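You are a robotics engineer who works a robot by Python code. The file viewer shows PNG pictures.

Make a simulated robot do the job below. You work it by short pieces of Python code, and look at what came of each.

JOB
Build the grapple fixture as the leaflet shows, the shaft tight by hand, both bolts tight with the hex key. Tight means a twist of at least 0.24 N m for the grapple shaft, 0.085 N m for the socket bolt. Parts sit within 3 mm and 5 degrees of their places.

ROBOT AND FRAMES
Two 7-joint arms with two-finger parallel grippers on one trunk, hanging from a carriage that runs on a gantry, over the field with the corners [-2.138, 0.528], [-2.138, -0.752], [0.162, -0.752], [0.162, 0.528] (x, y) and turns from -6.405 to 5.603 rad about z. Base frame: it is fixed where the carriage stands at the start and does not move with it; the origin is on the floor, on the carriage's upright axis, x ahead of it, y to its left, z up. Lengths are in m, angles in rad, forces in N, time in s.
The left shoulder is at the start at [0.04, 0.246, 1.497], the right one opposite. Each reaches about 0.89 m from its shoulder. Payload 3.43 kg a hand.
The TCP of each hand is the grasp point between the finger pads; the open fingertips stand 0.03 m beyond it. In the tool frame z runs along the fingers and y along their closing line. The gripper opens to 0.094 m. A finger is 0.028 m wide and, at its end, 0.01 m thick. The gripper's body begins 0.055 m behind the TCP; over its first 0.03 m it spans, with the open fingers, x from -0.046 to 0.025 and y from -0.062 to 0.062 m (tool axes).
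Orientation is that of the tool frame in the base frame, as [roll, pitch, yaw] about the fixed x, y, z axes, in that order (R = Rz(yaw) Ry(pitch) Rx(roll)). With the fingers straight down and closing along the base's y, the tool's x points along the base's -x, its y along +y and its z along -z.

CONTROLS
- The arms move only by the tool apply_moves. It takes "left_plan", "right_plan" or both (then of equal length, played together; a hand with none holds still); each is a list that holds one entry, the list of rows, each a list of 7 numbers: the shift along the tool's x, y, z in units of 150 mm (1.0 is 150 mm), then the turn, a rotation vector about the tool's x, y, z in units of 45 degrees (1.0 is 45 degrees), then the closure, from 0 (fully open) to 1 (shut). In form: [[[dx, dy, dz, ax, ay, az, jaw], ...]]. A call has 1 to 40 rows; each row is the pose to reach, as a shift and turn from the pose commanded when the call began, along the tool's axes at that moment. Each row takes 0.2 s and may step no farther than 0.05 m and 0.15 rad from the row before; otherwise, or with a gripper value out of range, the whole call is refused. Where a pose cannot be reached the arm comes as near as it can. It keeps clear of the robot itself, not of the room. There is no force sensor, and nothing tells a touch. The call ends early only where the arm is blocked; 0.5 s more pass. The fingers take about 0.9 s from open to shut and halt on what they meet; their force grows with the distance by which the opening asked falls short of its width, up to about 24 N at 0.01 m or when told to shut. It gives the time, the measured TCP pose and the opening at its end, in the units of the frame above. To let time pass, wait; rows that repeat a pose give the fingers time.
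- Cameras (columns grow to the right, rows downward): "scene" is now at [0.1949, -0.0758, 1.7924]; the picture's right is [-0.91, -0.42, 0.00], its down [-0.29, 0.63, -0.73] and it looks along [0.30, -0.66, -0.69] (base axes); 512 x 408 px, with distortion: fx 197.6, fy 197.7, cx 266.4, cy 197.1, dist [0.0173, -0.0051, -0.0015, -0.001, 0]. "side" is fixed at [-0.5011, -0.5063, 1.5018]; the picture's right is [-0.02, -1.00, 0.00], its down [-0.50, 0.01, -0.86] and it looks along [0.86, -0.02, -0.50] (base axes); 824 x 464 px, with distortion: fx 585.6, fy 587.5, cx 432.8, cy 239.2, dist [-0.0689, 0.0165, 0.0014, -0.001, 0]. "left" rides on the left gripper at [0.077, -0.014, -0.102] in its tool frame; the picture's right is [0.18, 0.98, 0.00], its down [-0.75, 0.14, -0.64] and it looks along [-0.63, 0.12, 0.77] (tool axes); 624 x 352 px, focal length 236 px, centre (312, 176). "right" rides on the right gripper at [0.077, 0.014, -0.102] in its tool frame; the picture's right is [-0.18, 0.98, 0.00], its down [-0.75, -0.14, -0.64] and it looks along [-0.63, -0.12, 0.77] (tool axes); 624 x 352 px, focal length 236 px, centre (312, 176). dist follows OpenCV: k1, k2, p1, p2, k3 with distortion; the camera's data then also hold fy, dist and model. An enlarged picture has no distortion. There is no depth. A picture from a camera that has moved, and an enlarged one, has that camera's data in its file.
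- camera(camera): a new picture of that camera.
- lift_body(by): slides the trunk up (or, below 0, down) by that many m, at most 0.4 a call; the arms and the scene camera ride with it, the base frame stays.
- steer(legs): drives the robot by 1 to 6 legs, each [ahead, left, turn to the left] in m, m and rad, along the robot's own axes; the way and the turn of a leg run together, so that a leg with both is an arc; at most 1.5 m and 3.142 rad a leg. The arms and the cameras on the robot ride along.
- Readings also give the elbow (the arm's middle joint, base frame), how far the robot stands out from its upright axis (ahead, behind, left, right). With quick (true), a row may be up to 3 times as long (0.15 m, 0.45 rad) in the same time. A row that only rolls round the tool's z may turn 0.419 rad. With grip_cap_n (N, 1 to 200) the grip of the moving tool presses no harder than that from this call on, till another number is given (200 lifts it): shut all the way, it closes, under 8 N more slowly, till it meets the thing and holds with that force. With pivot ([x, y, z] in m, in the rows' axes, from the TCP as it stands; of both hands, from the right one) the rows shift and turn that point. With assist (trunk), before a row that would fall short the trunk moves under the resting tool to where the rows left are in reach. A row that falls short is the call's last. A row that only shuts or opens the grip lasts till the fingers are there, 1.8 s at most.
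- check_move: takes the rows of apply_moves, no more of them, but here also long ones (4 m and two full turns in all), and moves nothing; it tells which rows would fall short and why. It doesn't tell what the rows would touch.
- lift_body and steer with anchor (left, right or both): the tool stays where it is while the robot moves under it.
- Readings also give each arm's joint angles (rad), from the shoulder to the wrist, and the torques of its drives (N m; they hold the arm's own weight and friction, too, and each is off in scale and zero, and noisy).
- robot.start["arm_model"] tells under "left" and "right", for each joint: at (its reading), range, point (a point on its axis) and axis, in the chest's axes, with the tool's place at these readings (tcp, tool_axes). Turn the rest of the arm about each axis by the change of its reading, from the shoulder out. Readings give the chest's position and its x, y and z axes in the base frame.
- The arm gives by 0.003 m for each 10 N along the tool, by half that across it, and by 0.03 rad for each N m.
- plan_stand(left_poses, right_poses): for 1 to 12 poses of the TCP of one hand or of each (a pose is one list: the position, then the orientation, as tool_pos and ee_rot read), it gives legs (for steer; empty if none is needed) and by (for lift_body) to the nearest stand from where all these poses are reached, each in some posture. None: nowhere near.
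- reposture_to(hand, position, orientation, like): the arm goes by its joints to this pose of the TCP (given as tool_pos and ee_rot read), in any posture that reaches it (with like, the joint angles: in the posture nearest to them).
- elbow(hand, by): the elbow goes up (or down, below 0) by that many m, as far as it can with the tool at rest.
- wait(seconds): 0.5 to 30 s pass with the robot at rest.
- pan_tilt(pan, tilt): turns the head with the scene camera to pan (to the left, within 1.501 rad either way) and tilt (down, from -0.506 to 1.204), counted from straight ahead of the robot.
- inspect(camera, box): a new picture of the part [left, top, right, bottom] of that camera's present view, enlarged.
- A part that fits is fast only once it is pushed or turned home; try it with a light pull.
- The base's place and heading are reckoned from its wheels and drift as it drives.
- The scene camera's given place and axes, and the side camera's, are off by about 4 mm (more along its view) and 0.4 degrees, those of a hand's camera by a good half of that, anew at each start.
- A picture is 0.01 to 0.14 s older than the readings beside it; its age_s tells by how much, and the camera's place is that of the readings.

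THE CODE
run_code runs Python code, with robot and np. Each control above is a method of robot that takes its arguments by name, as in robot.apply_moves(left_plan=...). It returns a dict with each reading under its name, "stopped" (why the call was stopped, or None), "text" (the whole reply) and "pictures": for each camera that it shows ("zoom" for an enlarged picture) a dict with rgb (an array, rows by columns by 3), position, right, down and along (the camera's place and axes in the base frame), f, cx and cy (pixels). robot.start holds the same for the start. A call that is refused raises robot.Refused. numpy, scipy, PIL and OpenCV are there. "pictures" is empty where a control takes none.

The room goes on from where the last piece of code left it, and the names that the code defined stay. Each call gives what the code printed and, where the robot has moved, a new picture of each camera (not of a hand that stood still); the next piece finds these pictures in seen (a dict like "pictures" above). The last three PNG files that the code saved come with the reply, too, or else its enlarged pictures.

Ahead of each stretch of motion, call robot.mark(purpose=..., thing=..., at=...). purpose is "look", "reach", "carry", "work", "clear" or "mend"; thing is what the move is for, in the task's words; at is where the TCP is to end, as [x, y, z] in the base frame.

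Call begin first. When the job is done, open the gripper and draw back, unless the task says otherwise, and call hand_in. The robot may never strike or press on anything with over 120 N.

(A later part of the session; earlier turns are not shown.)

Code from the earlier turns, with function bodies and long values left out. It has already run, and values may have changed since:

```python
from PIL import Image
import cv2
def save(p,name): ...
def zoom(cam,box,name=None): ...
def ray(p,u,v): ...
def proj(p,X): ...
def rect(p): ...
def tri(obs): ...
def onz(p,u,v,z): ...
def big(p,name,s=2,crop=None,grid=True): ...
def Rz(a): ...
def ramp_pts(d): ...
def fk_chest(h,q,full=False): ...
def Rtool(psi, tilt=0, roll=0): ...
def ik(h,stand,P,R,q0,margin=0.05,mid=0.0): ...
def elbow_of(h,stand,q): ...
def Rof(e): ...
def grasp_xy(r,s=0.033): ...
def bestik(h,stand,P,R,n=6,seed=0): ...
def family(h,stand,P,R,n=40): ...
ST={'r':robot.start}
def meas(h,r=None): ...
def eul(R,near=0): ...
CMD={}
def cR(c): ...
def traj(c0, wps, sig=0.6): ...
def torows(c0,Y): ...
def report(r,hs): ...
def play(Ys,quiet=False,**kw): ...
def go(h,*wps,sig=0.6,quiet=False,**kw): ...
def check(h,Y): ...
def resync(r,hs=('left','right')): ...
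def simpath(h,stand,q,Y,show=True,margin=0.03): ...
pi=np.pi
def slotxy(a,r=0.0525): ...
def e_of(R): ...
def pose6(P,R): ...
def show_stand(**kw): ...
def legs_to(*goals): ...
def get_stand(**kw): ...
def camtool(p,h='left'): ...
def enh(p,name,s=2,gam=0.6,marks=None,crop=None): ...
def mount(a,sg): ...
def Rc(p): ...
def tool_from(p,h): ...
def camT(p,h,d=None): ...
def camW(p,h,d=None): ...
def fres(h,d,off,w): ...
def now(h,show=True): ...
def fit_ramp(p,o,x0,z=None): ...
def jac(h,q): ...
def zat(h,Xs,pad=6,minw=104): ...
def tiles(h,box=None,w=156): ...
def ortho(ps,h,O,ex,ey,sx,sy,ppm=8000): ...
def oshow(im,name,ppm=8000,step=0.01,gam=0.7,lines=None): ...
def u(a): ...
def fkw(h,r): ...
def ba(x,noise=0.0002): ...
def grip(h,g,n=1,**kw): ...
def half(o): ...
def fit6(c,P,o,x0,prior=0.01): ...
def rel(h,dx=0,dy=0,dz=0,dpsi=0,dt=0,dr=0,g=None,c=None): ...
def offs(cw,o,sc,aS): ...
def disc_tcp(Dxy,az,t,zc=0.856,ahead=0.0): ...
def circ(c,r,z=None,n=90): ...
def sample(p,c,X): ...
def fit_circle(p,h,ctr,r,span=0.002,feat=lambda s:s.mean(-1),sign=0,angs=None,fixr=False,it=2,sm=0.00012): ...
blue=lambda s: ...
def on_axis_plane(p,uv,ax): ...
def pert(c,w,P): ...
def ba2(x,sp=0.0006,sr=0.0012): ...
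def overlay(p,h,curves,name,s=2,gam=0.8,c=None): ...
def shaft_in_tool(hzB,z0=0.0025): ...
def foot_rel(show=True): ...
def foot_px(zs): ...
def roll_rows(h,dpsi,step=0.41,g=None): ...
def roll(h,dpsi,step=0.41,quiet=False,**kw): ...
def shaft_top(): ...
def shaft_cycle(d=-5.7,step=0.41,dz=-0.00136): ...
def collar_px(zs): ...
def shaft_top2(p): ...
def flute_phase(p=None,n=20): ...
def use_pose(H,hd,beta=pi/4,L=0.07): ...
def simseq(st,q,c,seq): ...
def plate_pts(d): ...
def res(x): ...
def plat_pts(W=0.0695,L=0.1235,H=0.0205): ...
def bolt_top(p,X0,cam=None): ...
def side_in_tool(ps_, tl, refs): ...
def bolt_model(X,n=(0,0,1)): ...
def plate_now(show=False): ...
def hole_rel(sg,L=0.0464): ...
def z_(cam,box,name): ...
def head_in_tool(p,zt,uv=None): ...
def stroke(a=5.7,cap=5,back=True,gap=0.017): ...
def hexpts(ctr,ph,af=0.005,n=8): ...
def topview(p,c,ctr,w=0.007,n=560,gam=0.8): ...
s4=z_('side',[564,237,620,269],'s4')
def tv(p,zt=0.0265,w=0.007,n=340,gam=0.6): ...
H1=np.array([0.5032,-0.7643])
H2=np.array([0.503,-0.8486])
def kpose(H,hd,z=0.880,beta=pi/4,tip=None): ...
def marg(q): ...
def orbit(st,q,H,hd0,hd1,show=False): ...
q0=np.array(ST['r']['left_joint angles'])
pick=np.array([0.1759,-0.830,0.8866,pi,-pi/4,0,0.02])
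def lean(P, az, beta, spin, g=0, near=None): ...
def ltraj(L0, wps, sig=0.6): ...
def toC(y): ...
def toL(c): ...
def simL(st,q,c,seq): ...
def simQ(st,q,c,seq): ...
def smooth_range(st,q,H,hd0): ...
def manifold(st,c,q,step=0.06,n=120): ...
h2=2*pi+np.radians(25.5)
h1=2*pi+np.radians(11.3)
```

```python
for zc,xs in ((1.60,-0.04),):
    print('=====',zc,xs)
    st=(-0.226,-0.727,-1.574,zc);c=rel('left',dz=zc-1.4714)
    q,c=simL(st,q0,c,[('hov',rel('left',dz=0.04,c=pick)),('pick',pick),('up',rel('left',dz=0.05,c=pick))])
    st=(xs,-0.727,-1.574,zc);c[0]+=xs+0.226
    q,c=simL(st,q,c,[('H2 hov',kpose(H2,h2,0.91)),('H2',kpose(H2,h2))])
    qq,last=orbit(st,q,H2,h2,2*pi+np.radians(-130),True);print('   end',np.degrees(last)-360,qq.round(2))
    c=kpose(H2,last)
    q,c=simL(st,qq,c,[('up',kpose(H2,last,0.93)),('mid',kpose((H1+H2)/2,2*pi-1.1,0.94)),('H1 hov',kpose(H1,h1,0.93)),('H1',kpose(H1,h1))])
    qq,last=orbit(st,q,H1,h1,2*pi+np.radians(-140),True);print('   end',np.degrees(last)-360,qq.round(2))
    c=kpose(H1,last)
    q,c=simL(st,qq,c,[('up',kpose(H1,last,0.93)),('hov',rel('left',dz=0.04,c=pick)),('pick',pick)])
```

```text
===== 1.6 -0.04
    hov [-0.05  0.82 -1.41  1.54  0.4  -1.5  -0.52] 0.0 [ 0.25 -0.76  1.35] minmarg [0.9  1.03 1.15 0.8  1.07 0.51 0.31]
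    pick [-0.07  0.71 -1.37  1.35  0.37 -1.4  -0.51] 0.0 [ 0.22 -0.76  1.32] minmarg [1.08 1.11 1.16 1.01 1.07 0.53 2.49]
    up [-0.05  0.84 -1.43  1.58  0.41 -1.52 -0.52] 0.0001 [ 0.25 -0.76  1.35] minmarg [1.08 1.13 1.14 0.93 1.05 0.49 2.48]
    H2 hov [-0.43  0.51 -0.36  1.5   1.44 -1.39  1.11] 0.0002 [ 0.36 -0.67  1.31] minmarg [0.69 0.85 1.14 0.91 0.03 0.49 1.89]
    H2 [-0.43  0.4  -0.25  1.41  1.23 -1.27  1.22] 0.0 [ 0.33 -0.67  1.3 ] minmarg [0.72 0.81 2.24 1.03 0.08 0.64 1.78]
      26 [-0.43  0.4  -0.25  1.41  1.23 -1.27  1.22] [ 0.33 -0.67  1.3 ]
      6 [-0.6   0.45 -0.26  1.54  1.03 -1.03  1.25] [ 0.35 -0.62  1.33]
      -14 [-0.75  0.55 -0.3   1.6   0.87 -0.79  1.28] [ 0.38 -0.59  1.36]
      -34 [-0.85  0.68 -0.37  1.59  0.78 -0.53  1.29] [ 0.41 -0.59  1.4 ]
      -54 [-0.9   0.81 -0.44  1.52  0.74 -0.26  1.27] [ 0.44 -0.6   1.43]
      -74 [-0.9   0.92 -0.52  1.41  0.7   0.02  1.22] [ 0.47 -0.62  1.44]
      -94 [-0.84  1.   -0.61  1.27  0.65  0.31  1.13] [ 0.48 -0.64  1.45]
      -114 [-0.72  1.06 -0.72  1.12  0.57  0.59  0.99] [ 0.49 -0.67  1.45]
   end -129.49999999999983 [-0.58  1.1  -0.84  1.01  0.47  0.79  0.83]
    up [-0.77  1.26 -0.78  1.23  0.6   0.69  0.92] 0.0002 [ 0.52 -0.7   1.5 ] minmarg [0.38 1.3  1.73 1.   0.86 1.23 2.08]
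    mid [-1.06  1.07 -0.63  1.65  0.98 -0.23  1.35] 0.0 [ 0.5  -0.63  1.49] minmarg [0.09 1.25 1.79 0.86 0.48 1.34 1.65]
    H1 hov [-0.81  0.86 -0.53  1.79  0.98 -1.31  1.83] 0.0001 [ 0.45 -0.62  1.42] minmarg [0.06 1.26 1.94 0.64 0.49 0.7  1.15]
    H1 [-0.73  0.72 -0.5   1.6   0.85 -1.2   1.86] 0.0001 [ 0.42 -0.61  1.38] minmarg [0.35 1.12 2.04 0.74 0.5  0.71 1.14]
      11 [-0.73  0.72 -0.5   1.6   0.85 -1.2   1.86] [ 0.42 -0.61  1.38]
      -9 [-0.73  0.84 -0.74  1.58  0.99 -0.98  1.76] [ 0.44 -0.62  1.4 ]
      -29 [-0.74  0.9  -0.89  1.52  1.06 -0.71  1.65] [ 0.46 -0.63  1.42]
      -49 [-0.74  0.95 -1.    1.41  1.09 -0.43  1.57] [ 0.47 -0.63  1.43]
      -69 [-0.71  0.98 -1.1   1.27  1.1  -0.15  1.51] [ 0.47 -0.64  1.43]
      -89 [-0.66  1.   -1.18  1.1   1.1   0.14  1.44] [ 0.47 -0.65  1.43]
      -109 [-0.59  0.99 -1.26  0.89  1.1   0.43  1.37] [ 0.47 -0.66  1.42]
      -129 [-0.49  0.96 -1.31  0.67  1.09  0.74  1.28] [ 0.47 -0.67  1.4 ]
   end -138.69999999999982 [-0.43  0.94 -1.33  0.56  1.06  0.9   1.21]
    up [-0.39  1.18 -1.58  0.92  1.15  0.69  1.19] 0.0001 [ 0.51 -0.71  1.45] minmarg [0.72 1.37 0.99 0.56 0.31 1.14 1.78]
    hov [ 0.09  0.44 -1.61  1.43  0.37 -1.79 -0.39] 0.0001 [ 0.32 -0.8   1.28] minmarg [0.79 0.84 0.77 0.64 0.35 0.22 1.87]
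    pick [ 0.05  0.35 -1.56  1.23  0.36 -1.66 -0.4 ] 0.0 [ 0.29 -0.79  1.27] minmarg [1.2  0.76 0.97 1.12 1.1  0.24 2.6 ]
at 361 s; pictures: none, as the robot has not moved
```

```python
robot.mark(purpose='clear',thing='second socket bolt',at=[0.503,-0.8486,1.04])
r=robot.lift_body(by=0.129);resync(r);report(r,['left'])
def goL(*wps,sig=0.6,check=False,**kw):
    Y=ltraj(toL(CMD['left']),[(toL(w[0]),*w[1:]) for w in wps],sig)
    if check:
        rr=robot.check_move(left_plan=[torows(CMD['left'],Y)]);print(len(Y),rr['text']);return Y
    return play({'left':Y},**kw)
hov=rel('left',dz=0.035,g=0.04,c=pick)
wps=[(rel('left',dx=0.02,dz=0.085,dpsi=0,c=hov),0.03,0.14),(rel('left',dz=0.03,c=hov),0.02),(hov,0.009)]
Y=goL(*wps,check=True)
s6=z_('side',[564,237,620,269],'s6');s7=z_('side',[522,235,578,267],'s7')
Image.fromarray(np.concatenate([s4['rgb'][160:310,310:460],s6['rgb'][160:310,310:460],s7['rgb'][190:340,330:480]],1)).resize((1350,450),Image.BICUBIC).save('cmp.png')
```

```text
left P [ 0.5025 -0.8479  1.0401] eul [ 0.5506  0.001  -0.0016] err mm [0. 0. 0.] gap 0.0214
   q [-0.077, 1.517, -1.183, 1.19, -0.325, 0.305, -2.714] tq [2.45, 20.77, 3.3, -3.63, -0.03, -0.01, 0.01] elbow [0.3565, -0.7765, 1.5512]
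   t 362.9 chest [-0.2262, -0.7274, 1.5991] stopped None
28 every row is in reach
at 363 s; pictures: scene, right, left, side, s6.png, s7.png, cmp.png
```

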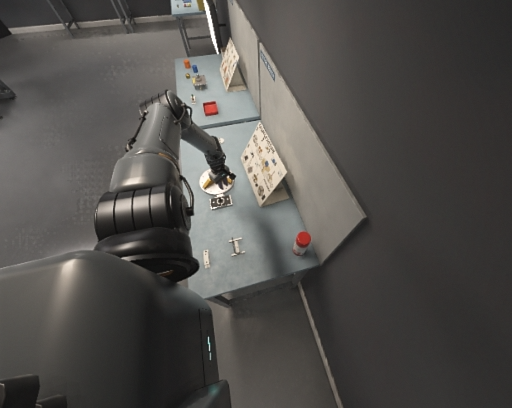

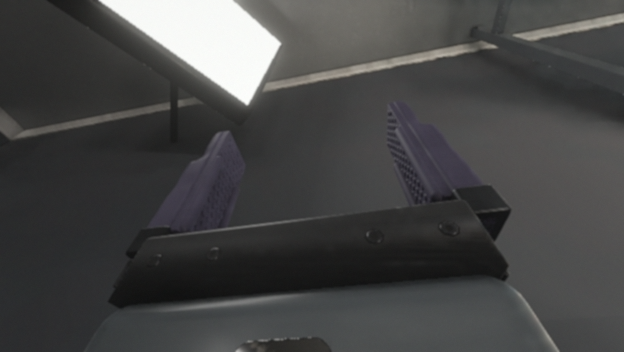

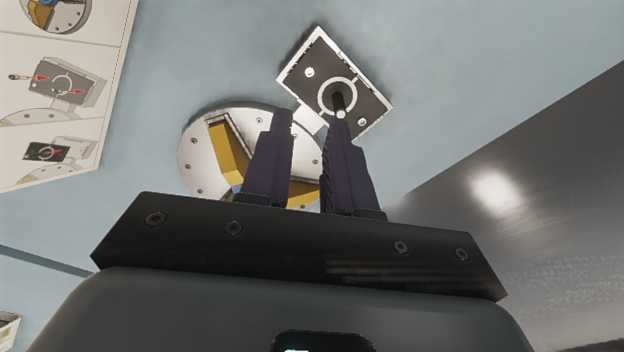

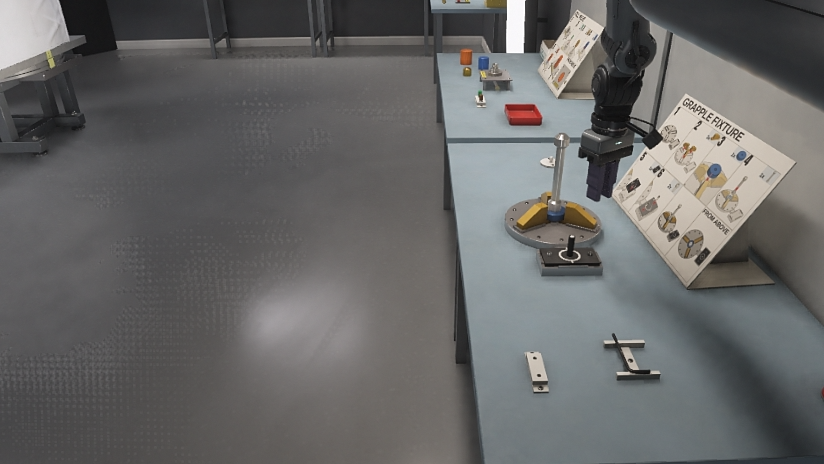

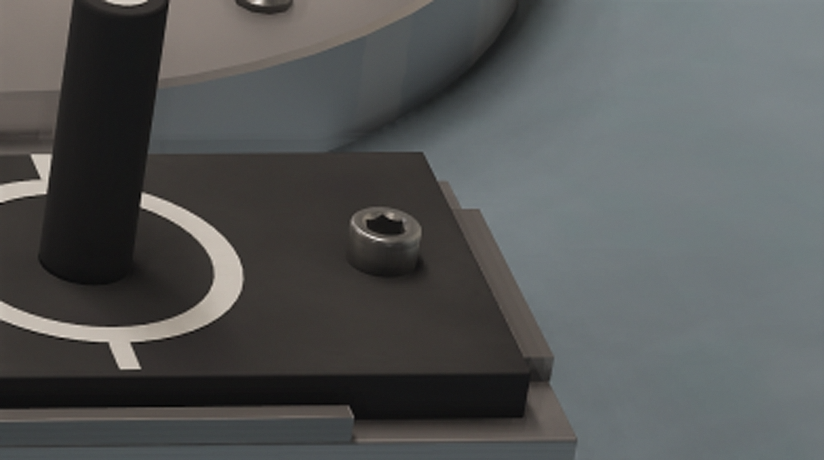

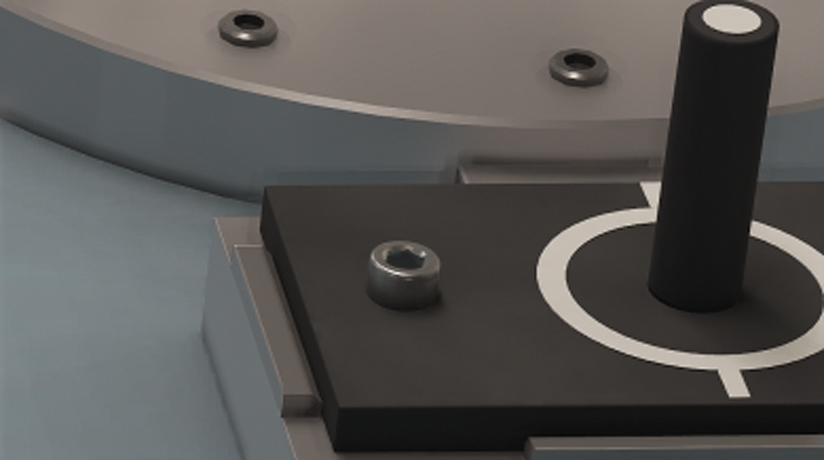

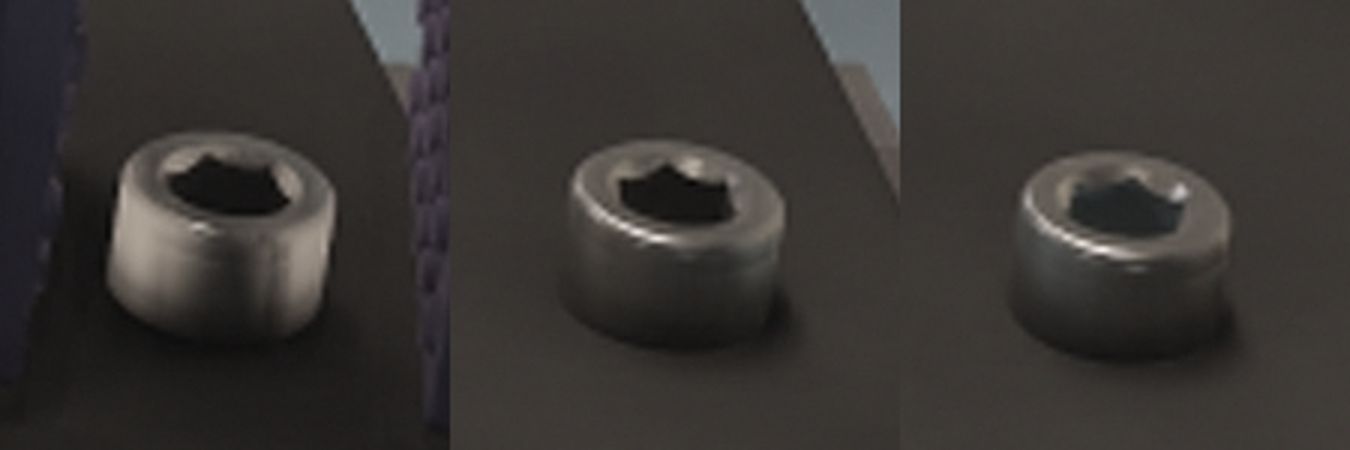

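```python
ring=plate_now(True)
ps=z_('side',[535,236,607,277],'ps')
rs,r_,e=fit_circle(ps,None,onz(ps,*proj(ps,np.array([0.5033,-0.8063,0.8775])),0.8775)+[-0.006,0.004,0],0.0222,span=0.004,sign=-1,it=5);print('side ring',rs,r_,e)
rs,r_,e=fit_circle(ps,None,rs,0.0222,span=0.001,sign=-1,it=3);print('side ring',rs,r_,e)
overlay(ps,'x',[circ(rs,r_)],'ov.png',c=ps,s=1)
tv_=[];PB={}
for nm,sg,sz in (('H1',1,s7),('H2',-1,s6)):
    X=ring+[0,sg*0.0424,0.006];ph=zat('left',circ(X,0.008));ch=camW(ph,'left');PB[nm]=(ph,ch)
    a=topview(ph,ch,X,w=0.007,n=420);b=topview(sz,sz,rs+[0,sg*0.0424,0.006],w=0.007,n=420,gam=0.6)
    for im in (a,b):
        cv2.circle(im,(210,210),int(3.3*30),(255,0,0),1);cv2.circle(im,(210,210),int(5*30),(255,0,0),1)
    tv_.append(np.concatenate([a,b],1))
Image.fromarray(np.concatenate(tv_,0)).save('cmp.png');print(ch['position'])
```

```text
ring [ 0.5046 -0.8042  0.8765] 0.02224921289539702 1.9424559529990573e-05
side ring [ 0.4985 -0.8013  0.8775] 0.02177640386263382 3.056435801844157e-05
side ring [ 0.4985 -0.8013  0.8775] 0.02177648646061435 3.007339813842526e-05
[ 0.4463 -0.8955  1.1399]
at 363 s; pictures: ps.png, ov.png, cmp.png
```

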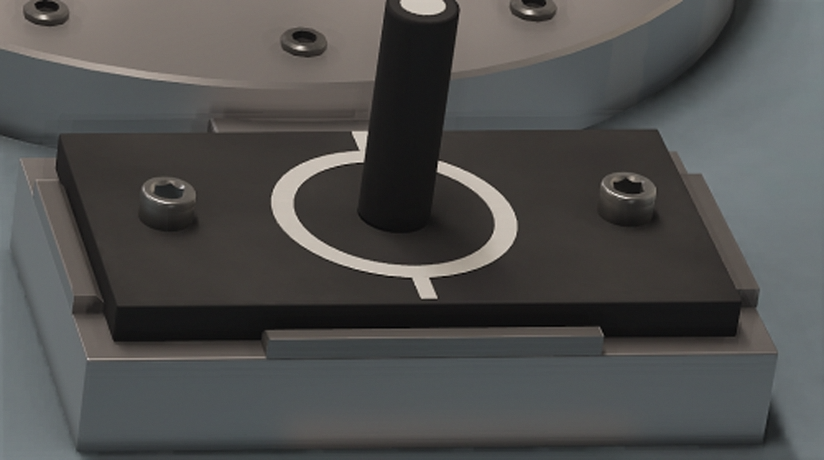

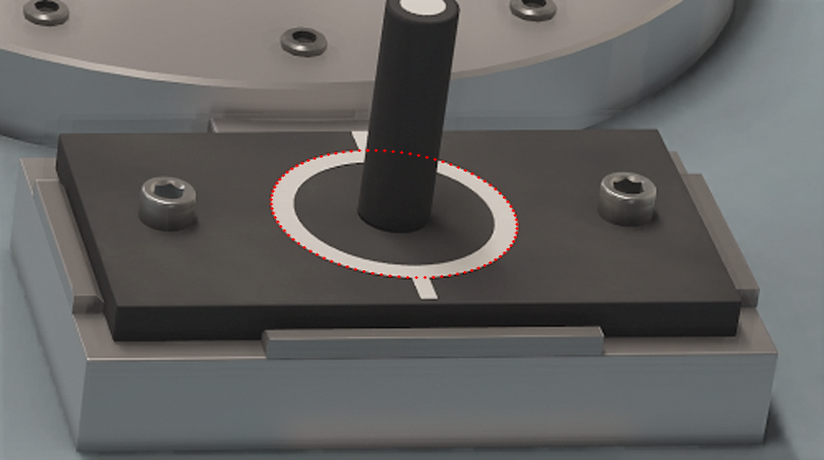

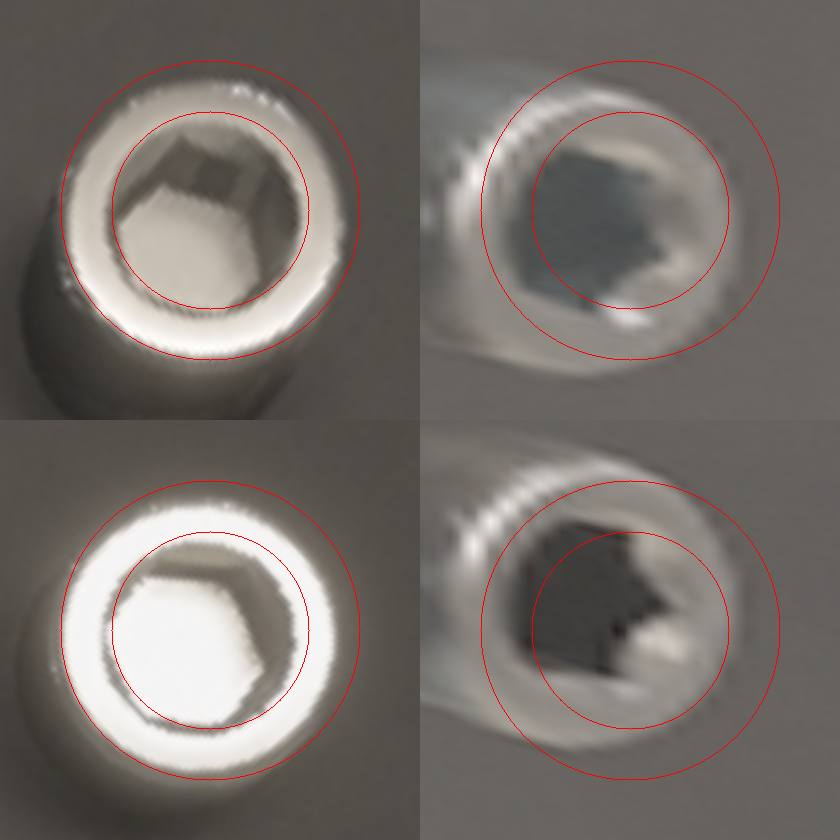

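```python
robot.mark(purpose='reach',thing='hex key',at=[float(x) for x in pick[:3]])
goL(*wps,grip_cap_n=200)
tl=now('left')
KY=np.array([[0.173,-0.8627,0.864],[0.173,-0.830,0.864],[0.2666,-0.8296,0.864]])
pk=zat('left',KY,pad=14);save(pk,'pk.png');pkf=robot.camera(camera='left')['pictures']['left']
```

```text
left P [ 0.1763 -0.8298  0.9223] eul [ 3.1356 -0.782  -0.0076] err mm [0.4 0.2 0.7] gap 0.0396
   q [0.017, 0.826, -1.377, 1.532, -0.264, -1.491, 0.054] tq [1.28, 8.0, 1.51, 4.44, -0.07, -0.73, 0.08] elbow [0.2513, -0.7748, 1.3446]
   t 369.0 chest [-0.2262, -0.7273, 1.5991] stopped None
left cam-TCP [ 0.1757 -0.8298  0.9218] [ 3.1352 -0.7851 -0.0056] minus cmd mm [-0.25  0.15  0.21] mrad [-6.4  0.3 -5.6]
at 369 s; pictures: scene, left, side, pk.png
```

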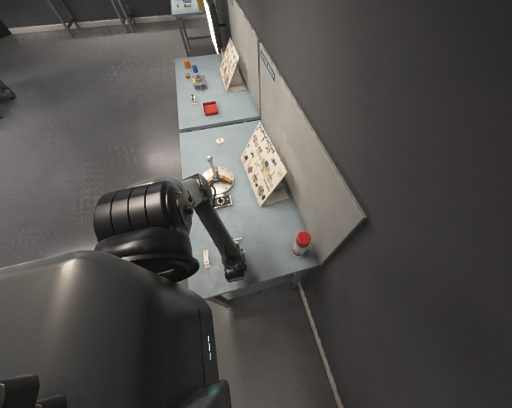

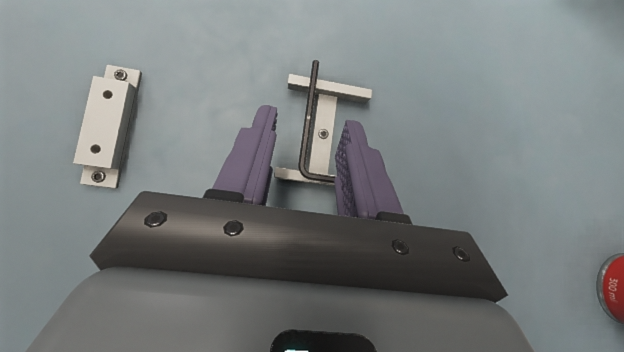

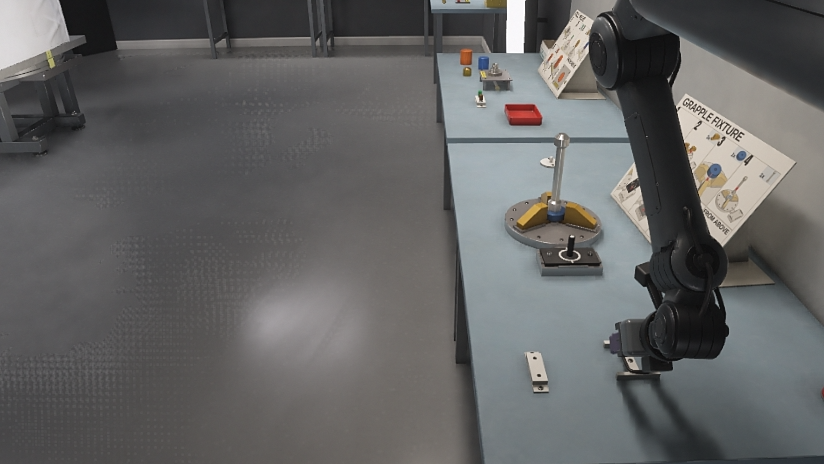

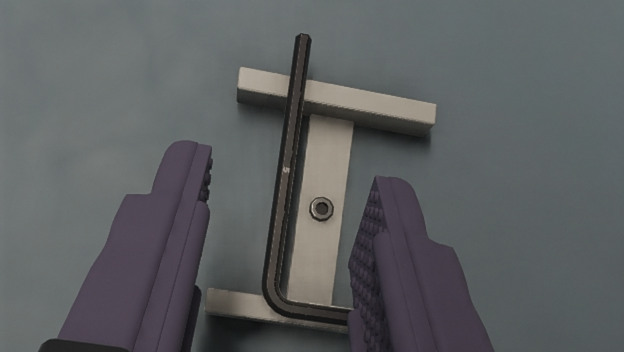

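```python
kt=[zoom('left',b) for b in ([268,140,372,199],[268,95,372,154],[268,50,372,109])]
def oimg(ps_,z,ppm=9000,gam=0.7):
    im=ortho(ps_,'left',[0.22,-0.84,z],[1,0,0],[0,1,0],0.13,0.07,ppm=ppm)
    im=np.clip(255*(im/255.)**gam,0,255).astype(np.uint8)
    for x in np.arange(0.16,0.285,0.01):
        u_=int((x-0.22)*ppm+im.shape[1]/2);cv2.line(im,(u_,0),(u_,12),(255,0,0),1);cv2.putText(im,'%.0f'%(x*1000),(u_-14,26),0,0.45,(255,0,0),1)
    for y in np.arange(-0.87,-0.805,0.01):
        v_=int(-(y+0.84)*ppm+im.shape[0]/2);cv2.line(im,(0,v_),(12,v_),(255,0,0),1);cv2.putText(im,'%.0f'%(y*1000),(14,v_+4),0,0.45,(255,0,0),1)
    return im
Image.fromarray(oimg(kt,0.864)).save('ko.png');print(camW(kt[0],'left')['position'])
```

```text
[ 0.1566 -0.8184  1.0452]
at 369 s; pictures: ko.png
```

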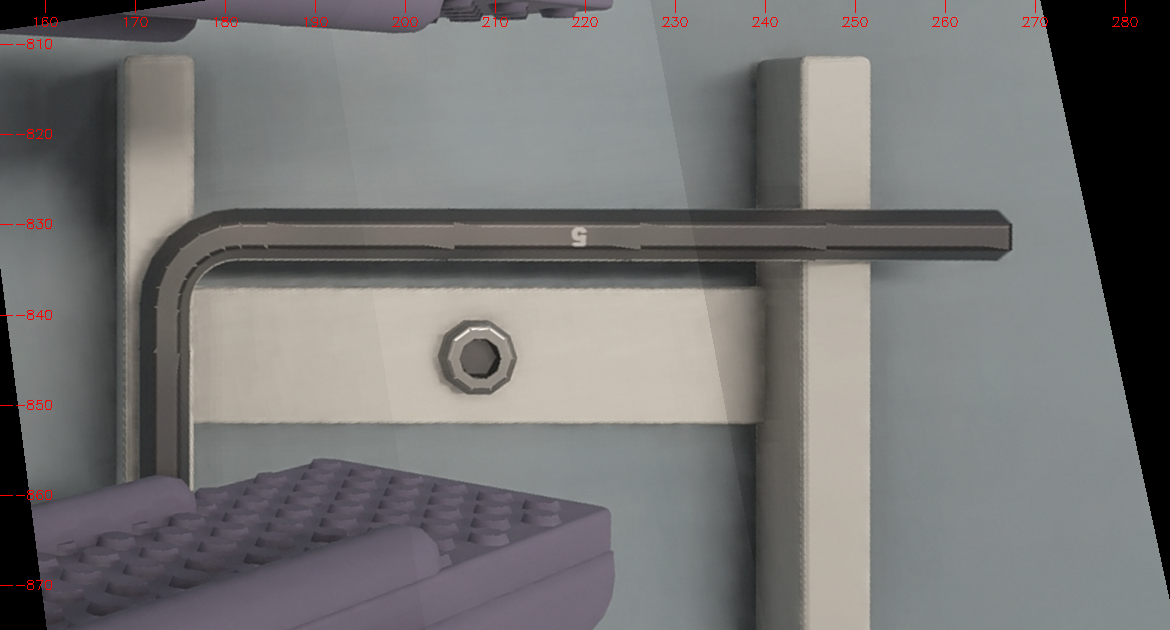

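```python
pf=zoom('left',[300,110,404,190])
cT=camT(pf,'left');g=ST['r']['left_finger_gap']
n=900;ppm=15000
xs=(np.arange(n)-n/2)/ppm;zs=0.035-np.arange(800)/ppm
ims=[]
for yy in (g/2+0.0007,):
    X=np.zeros((800,n,3));X[...,0]=xs[None,:];X[...,2]=zs[:,None];X[...,1]=yy
    im=np.clip(255*(sample(pf,cT,X)/255.)**0.7,0,255).astype(np.uint8)
    for x in (-0.014,0,0.014): cv2.line(im,(int(n/2+x*ppm),0),(int(n/2+x*ppm),800),(255,0,0),1)
    for z in (0.03,0.02,0.01,0): cv2.line(im,(0,int((0.035-z)*ppm)),(n,int((0.035-z)*ppm)),(255,0,0),1)
    ims.append(im)
Image.fromarray(np.concatenate(ims,1)).save('pad.png');enh(pf,'pf.png',2,0.7)
```

```text
at 369 s; pictures: pad.png, pf.png
```

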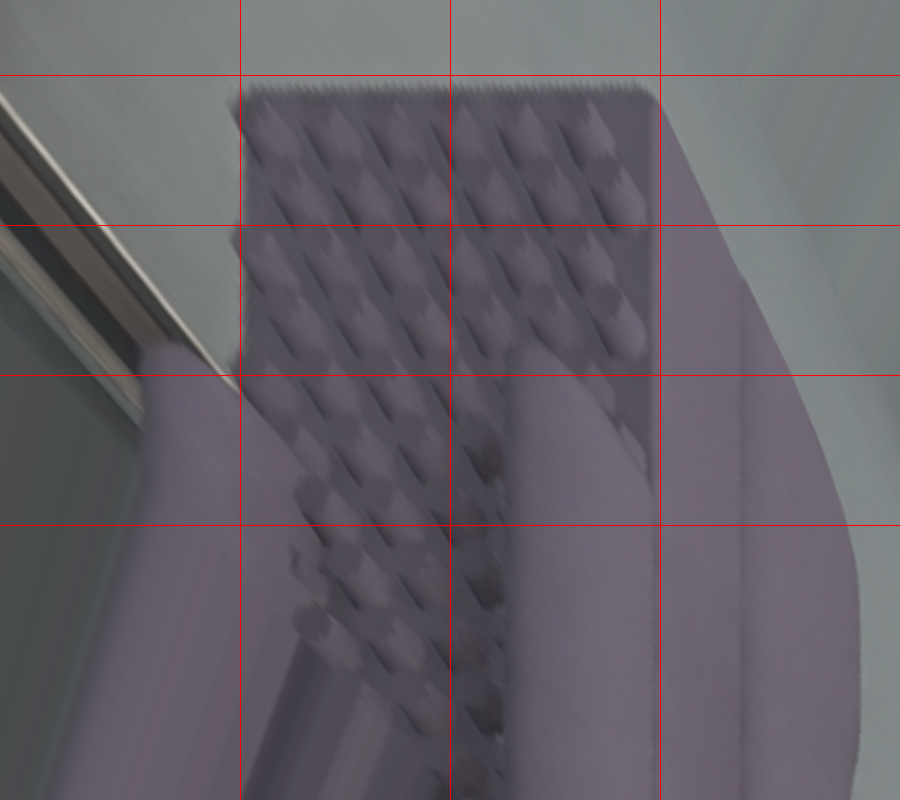

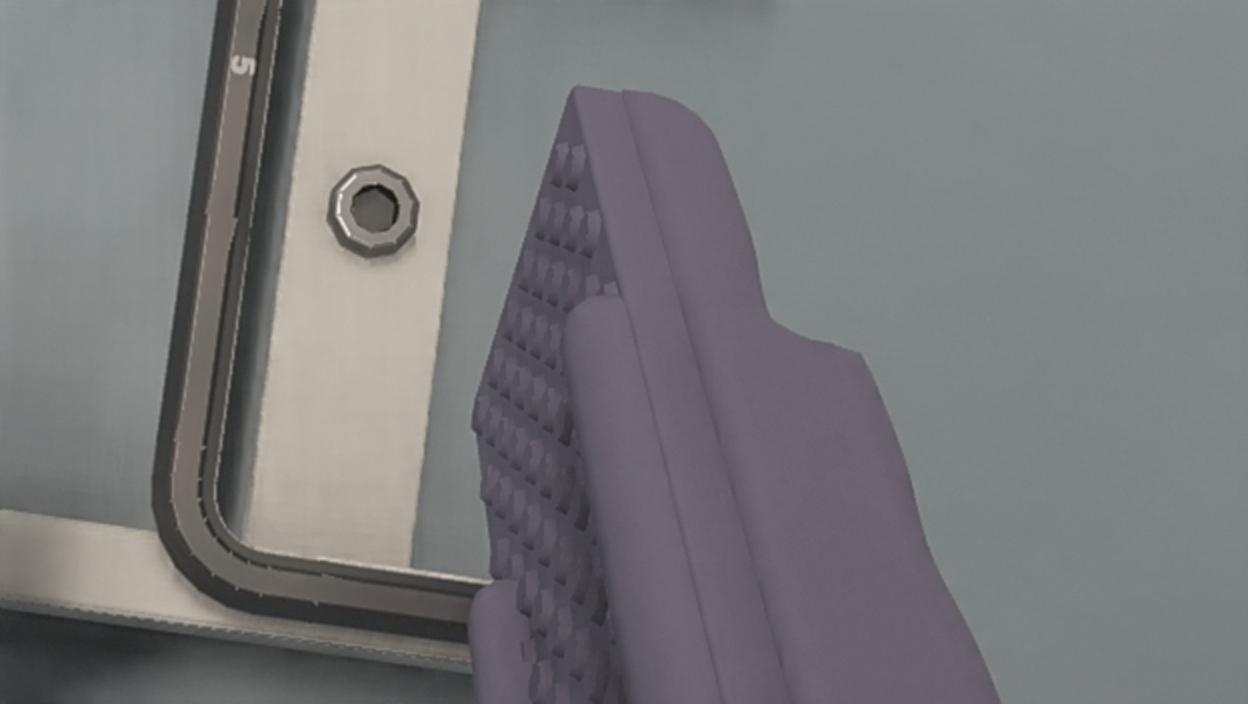

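```python
pick=np.array([0.1766,-0.8313,0.8867,pi+0.003,-pi/4,0.003,0.016])
goL((rel('left',dz=0.010,g=0.02,c=pick),0.008),(pick,0.003))
tl=now('left')
kt2=[zoom('left',b) for b in ([268,140,372,199],[268,95,372,154],[268,50,372,109],[268,5,372,64])]
Image.fromarray(oimg(kt2,0.864)).save('ko.png');print(camW(kt2[0],'left')['position'])
P,R=tool_from(kt2[0],'left');print('low corner',P+R@[-0.014,0,0.03])
enh(kt2[0],'k0.png',2,0.6)
```

```text
left P [ 0.1759 -0.8318  0.8854] eul [ 3.1346 -0.788  -0.0066] err mm [-0.7 -0.5 -1.3] gap 0.017
   q [0.059, 0.74, -1.438, 1.365, -0.236, -1.414, 0.054] tq [2.7, 7.48, 1.04, 3.42, -0.14, -0.56, 0.13] elbow [0.2267, -0.7871, 1.331]
   t 371.0 chest [-0.2262, -0.7274, 1.5991] stopped None
left cam-TCP [ 0.176  -0.83    0.8869] [ 3.1323 -0.7879 -0.0089] minus cmd mm [-0.61  1.34  0.23] mrad [-12.3  -2.5 -11.9]
[ 0.1566 -0.8188  1.0103]
low corner [ 0.1874 -0.8298  0.8558]
at 371 s; pictures: scene, left, side, ko.png, k0.png
```

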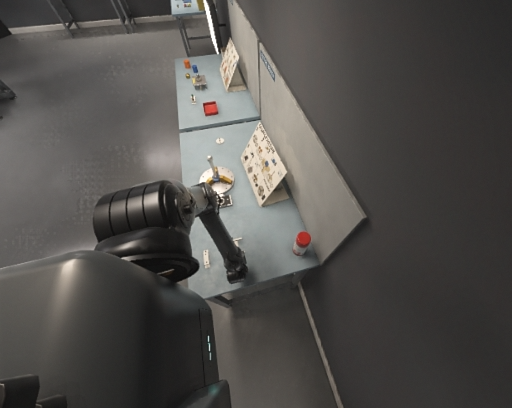

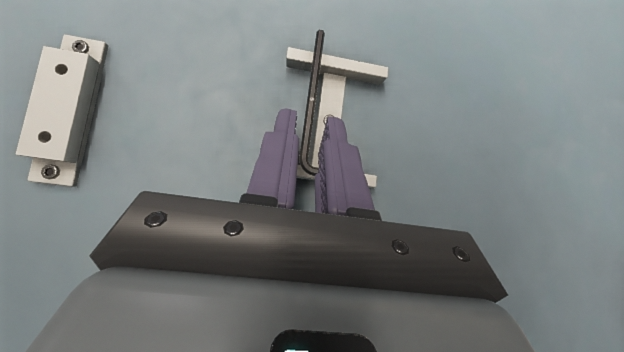

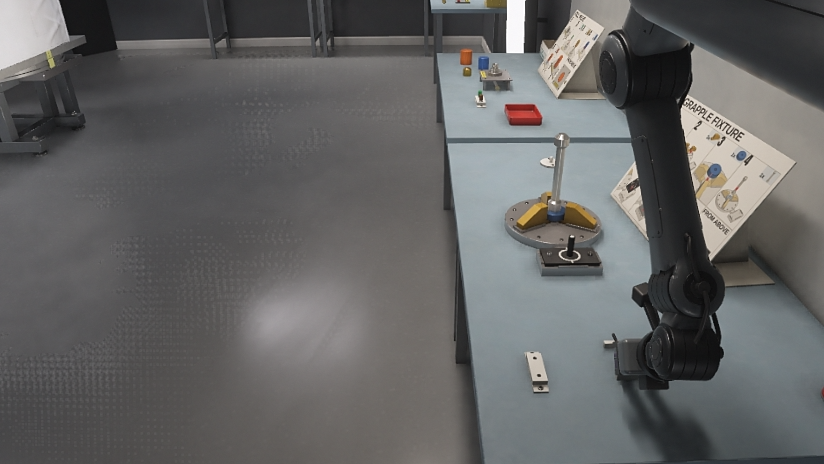

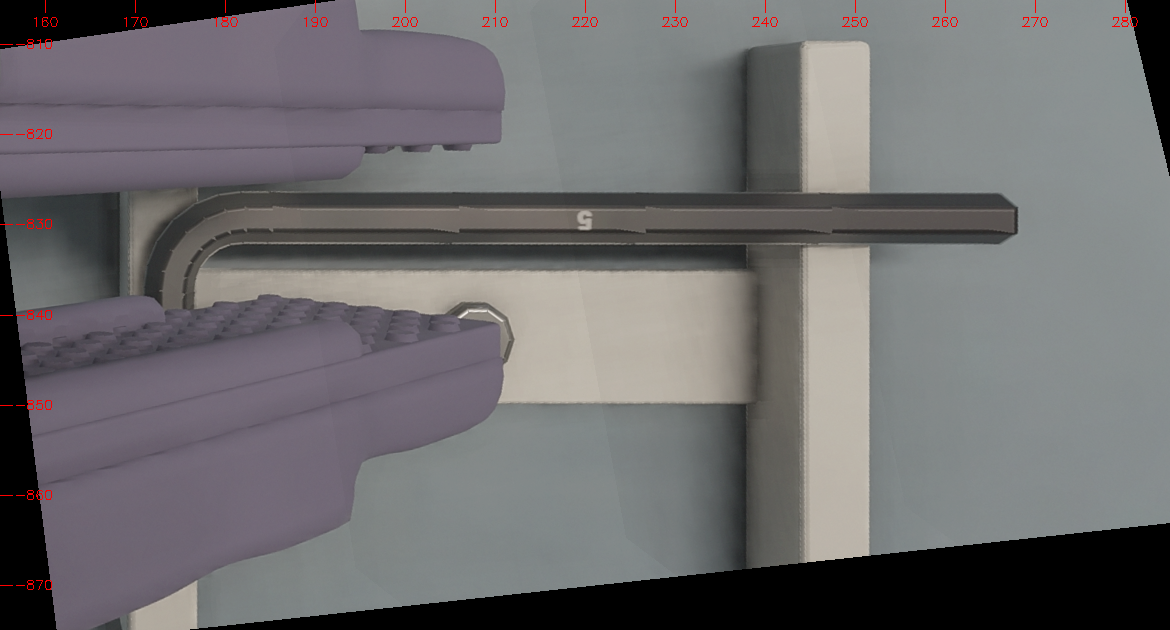

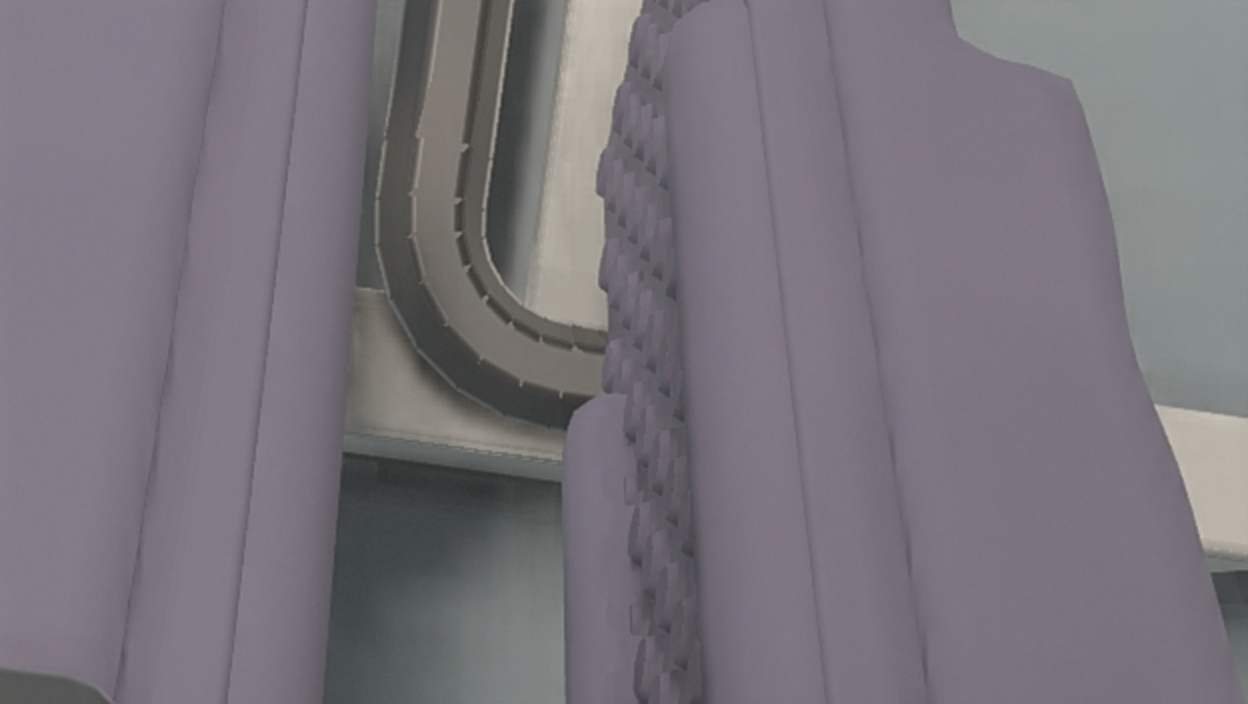

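```python
grip('left',0.0)
tl=now('left')
kt3=[zoom('left',b) for b in ([268,140,372,199],[268,95,372,154],[268,50,372,109],[268,5,372,64])]
Image.fromarray(oimg(kt3,0.864)).save('ko.png')
enh(kt3[0],'k0.png',2,0.6)
```

```text
left P [ 0.1759 -0.8317  0.8856] eul [ 3.1346 -0.788  -0.0066] err mm [-0.7 -0.4 -1.1] gap 0.0051
   q [0.058, 0.74, -1.438, 1.367, -0.236, -1.415, 0.054] tq [1.94, 7.43, 1.99, 4.32, -0.01, -0.54, 0.02] elbow [0.2267, -0.7871, 1.331]
   t 371.7 chest [-0.2261, -0.7273, 1.5991] stopped None
left cam-TCP [ 0.176  -0.8298  0.8871] [ 3.1321 -0.7879 -0.0092] minus cmd mm [-0.61  1.46  0.42] mrad [-12.5  -2.5 -12.2]
at 372 s; pictures: scene, left, side, ko.png, k0.png
```

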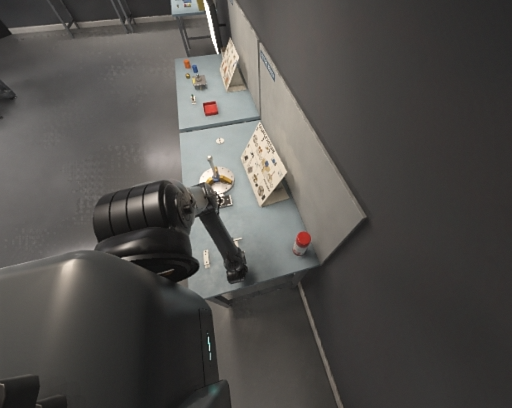

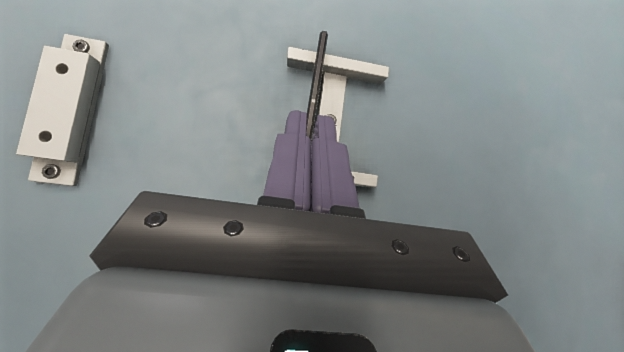

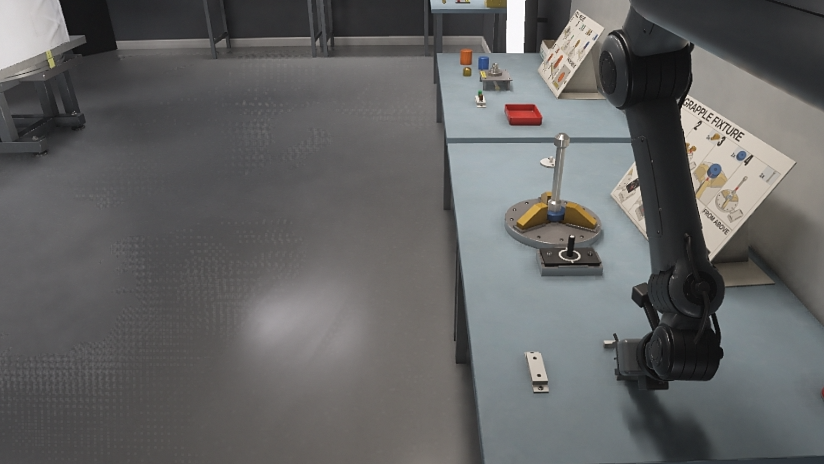

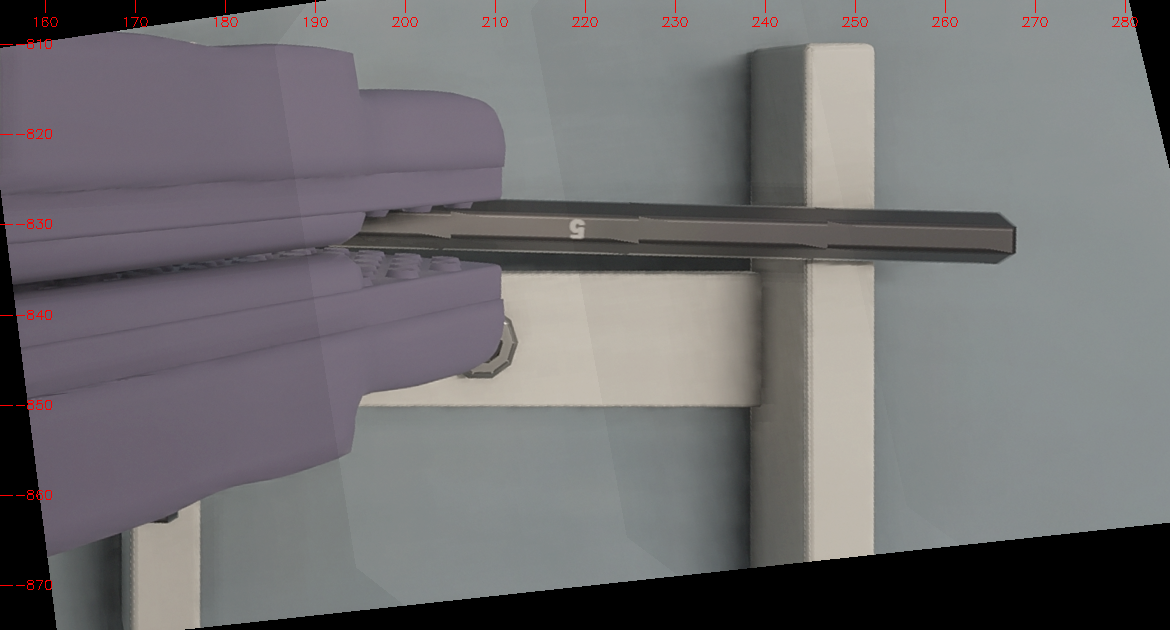

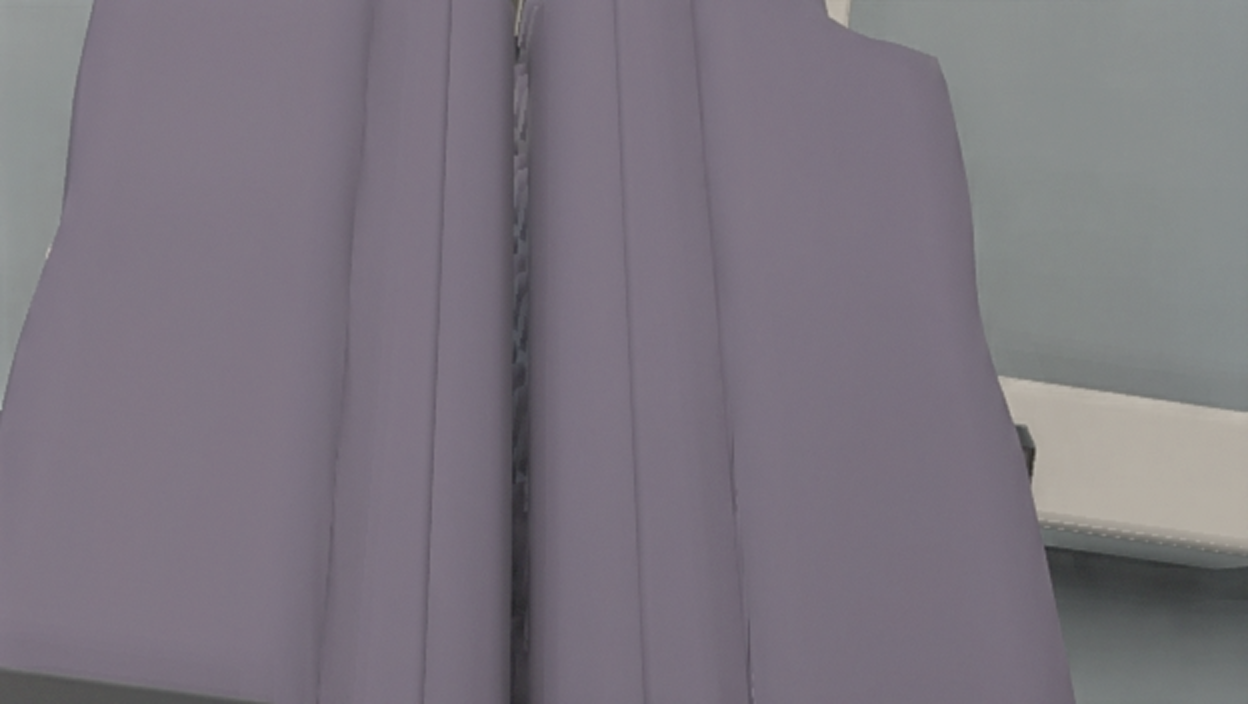

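```python
P,R=tool_from(kt3[0],'left')
Tw=np.array([0.2660,-0.8315,0.864]);aw=Tw-[0.20,-0.8300,0.864];aw/=np.linalg.norm(aw);sw=np.cross(aw,[0,0,1])
KEY=dict(T=R.T@(Tw-P),a=R.T@aw,s=R.T@sw);print(KEY,sw)
KEY0={k:v.copy() for k,v in KEY.items()};PICKCMD=CMD['left'].copy()
def key_curves(K,n=40,L=0.0925,S=0.0325):
    T,a,s=K['T'],K['a'],K['s'];b=np.cross(a,s);r=0.005/np.sqrt(3)
    V=[r*(np.cos(k*pi/3)*s+np.sin(k*pi/3)*b) for k in range(7)]
    C=[T+v-np.linspace(0,0.07,n)[:,None]*a for v in V[:6]]
    C.append(np.concatenate([T+np.linspace(V[k],V[k+1],4) for k in range(6)]))
    W=[r*(np.cos(k*pi/3)*a+np.sin(k*pi/3)*b) for k in range(7)]
    C.append(np.concatenate([T-L*a+S*s+np.linspace(W[k],W[k+1],4) for k in range(6)]))
    return C
robot.mark(purpose='carry',thing='hex key',at=[0.485,-0.857,0.97])
goL((rel('left',dz=0.012),0.005),(rel('left',dx=0.015,dz=0.065),0.016))
kt4=[zoom('left',b) for b in ([268,140,372,199],[268,95,372,154],[268,50,372,109],[268,5,372,64])]
overlay(kt4[3],'x',key_curves(KEY),'ov.png',c=camT(kt4[3],'left'))
overlay(kt4[0],'x',key_curves(KEY),'ov2.png',c=camT(kt4[0],'left'),s=1)
overlay(kt3[3],'x',key_curves(KEY),'ov3.png',c=camT(kt3[3],'left'))
```

```text
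{'T': array([0.0471, 0.0015, 0.0801]), 'a': array([0.7053, 0.0197, 0.7086]), 's': array([-0.0093,  0.9998, -0.0185])} [-0.0227 -0.9997  0.    ]
left P [ 0.1919 -0.8324  0.9514] eul [ 3.1356 -0.785  -0.0066] err mm [ 0.3 -1.1 -0.3] gap 0.0051
   q [-0.037, 0.918, -1.295, 1.66, -0.288, -1.524, 0.037] tq [1.31, 8.94, 1.82, 4.05, -0.17, -0.78, -0.02] elbow [0.2726, -0.7663, 1.369]
   t 373.6 chest [-0.2262, -0.7274, 1.5991] stopped None
at 374 s; pictures: scene, left, side, ov.png, ov2.png, ov3.png
```

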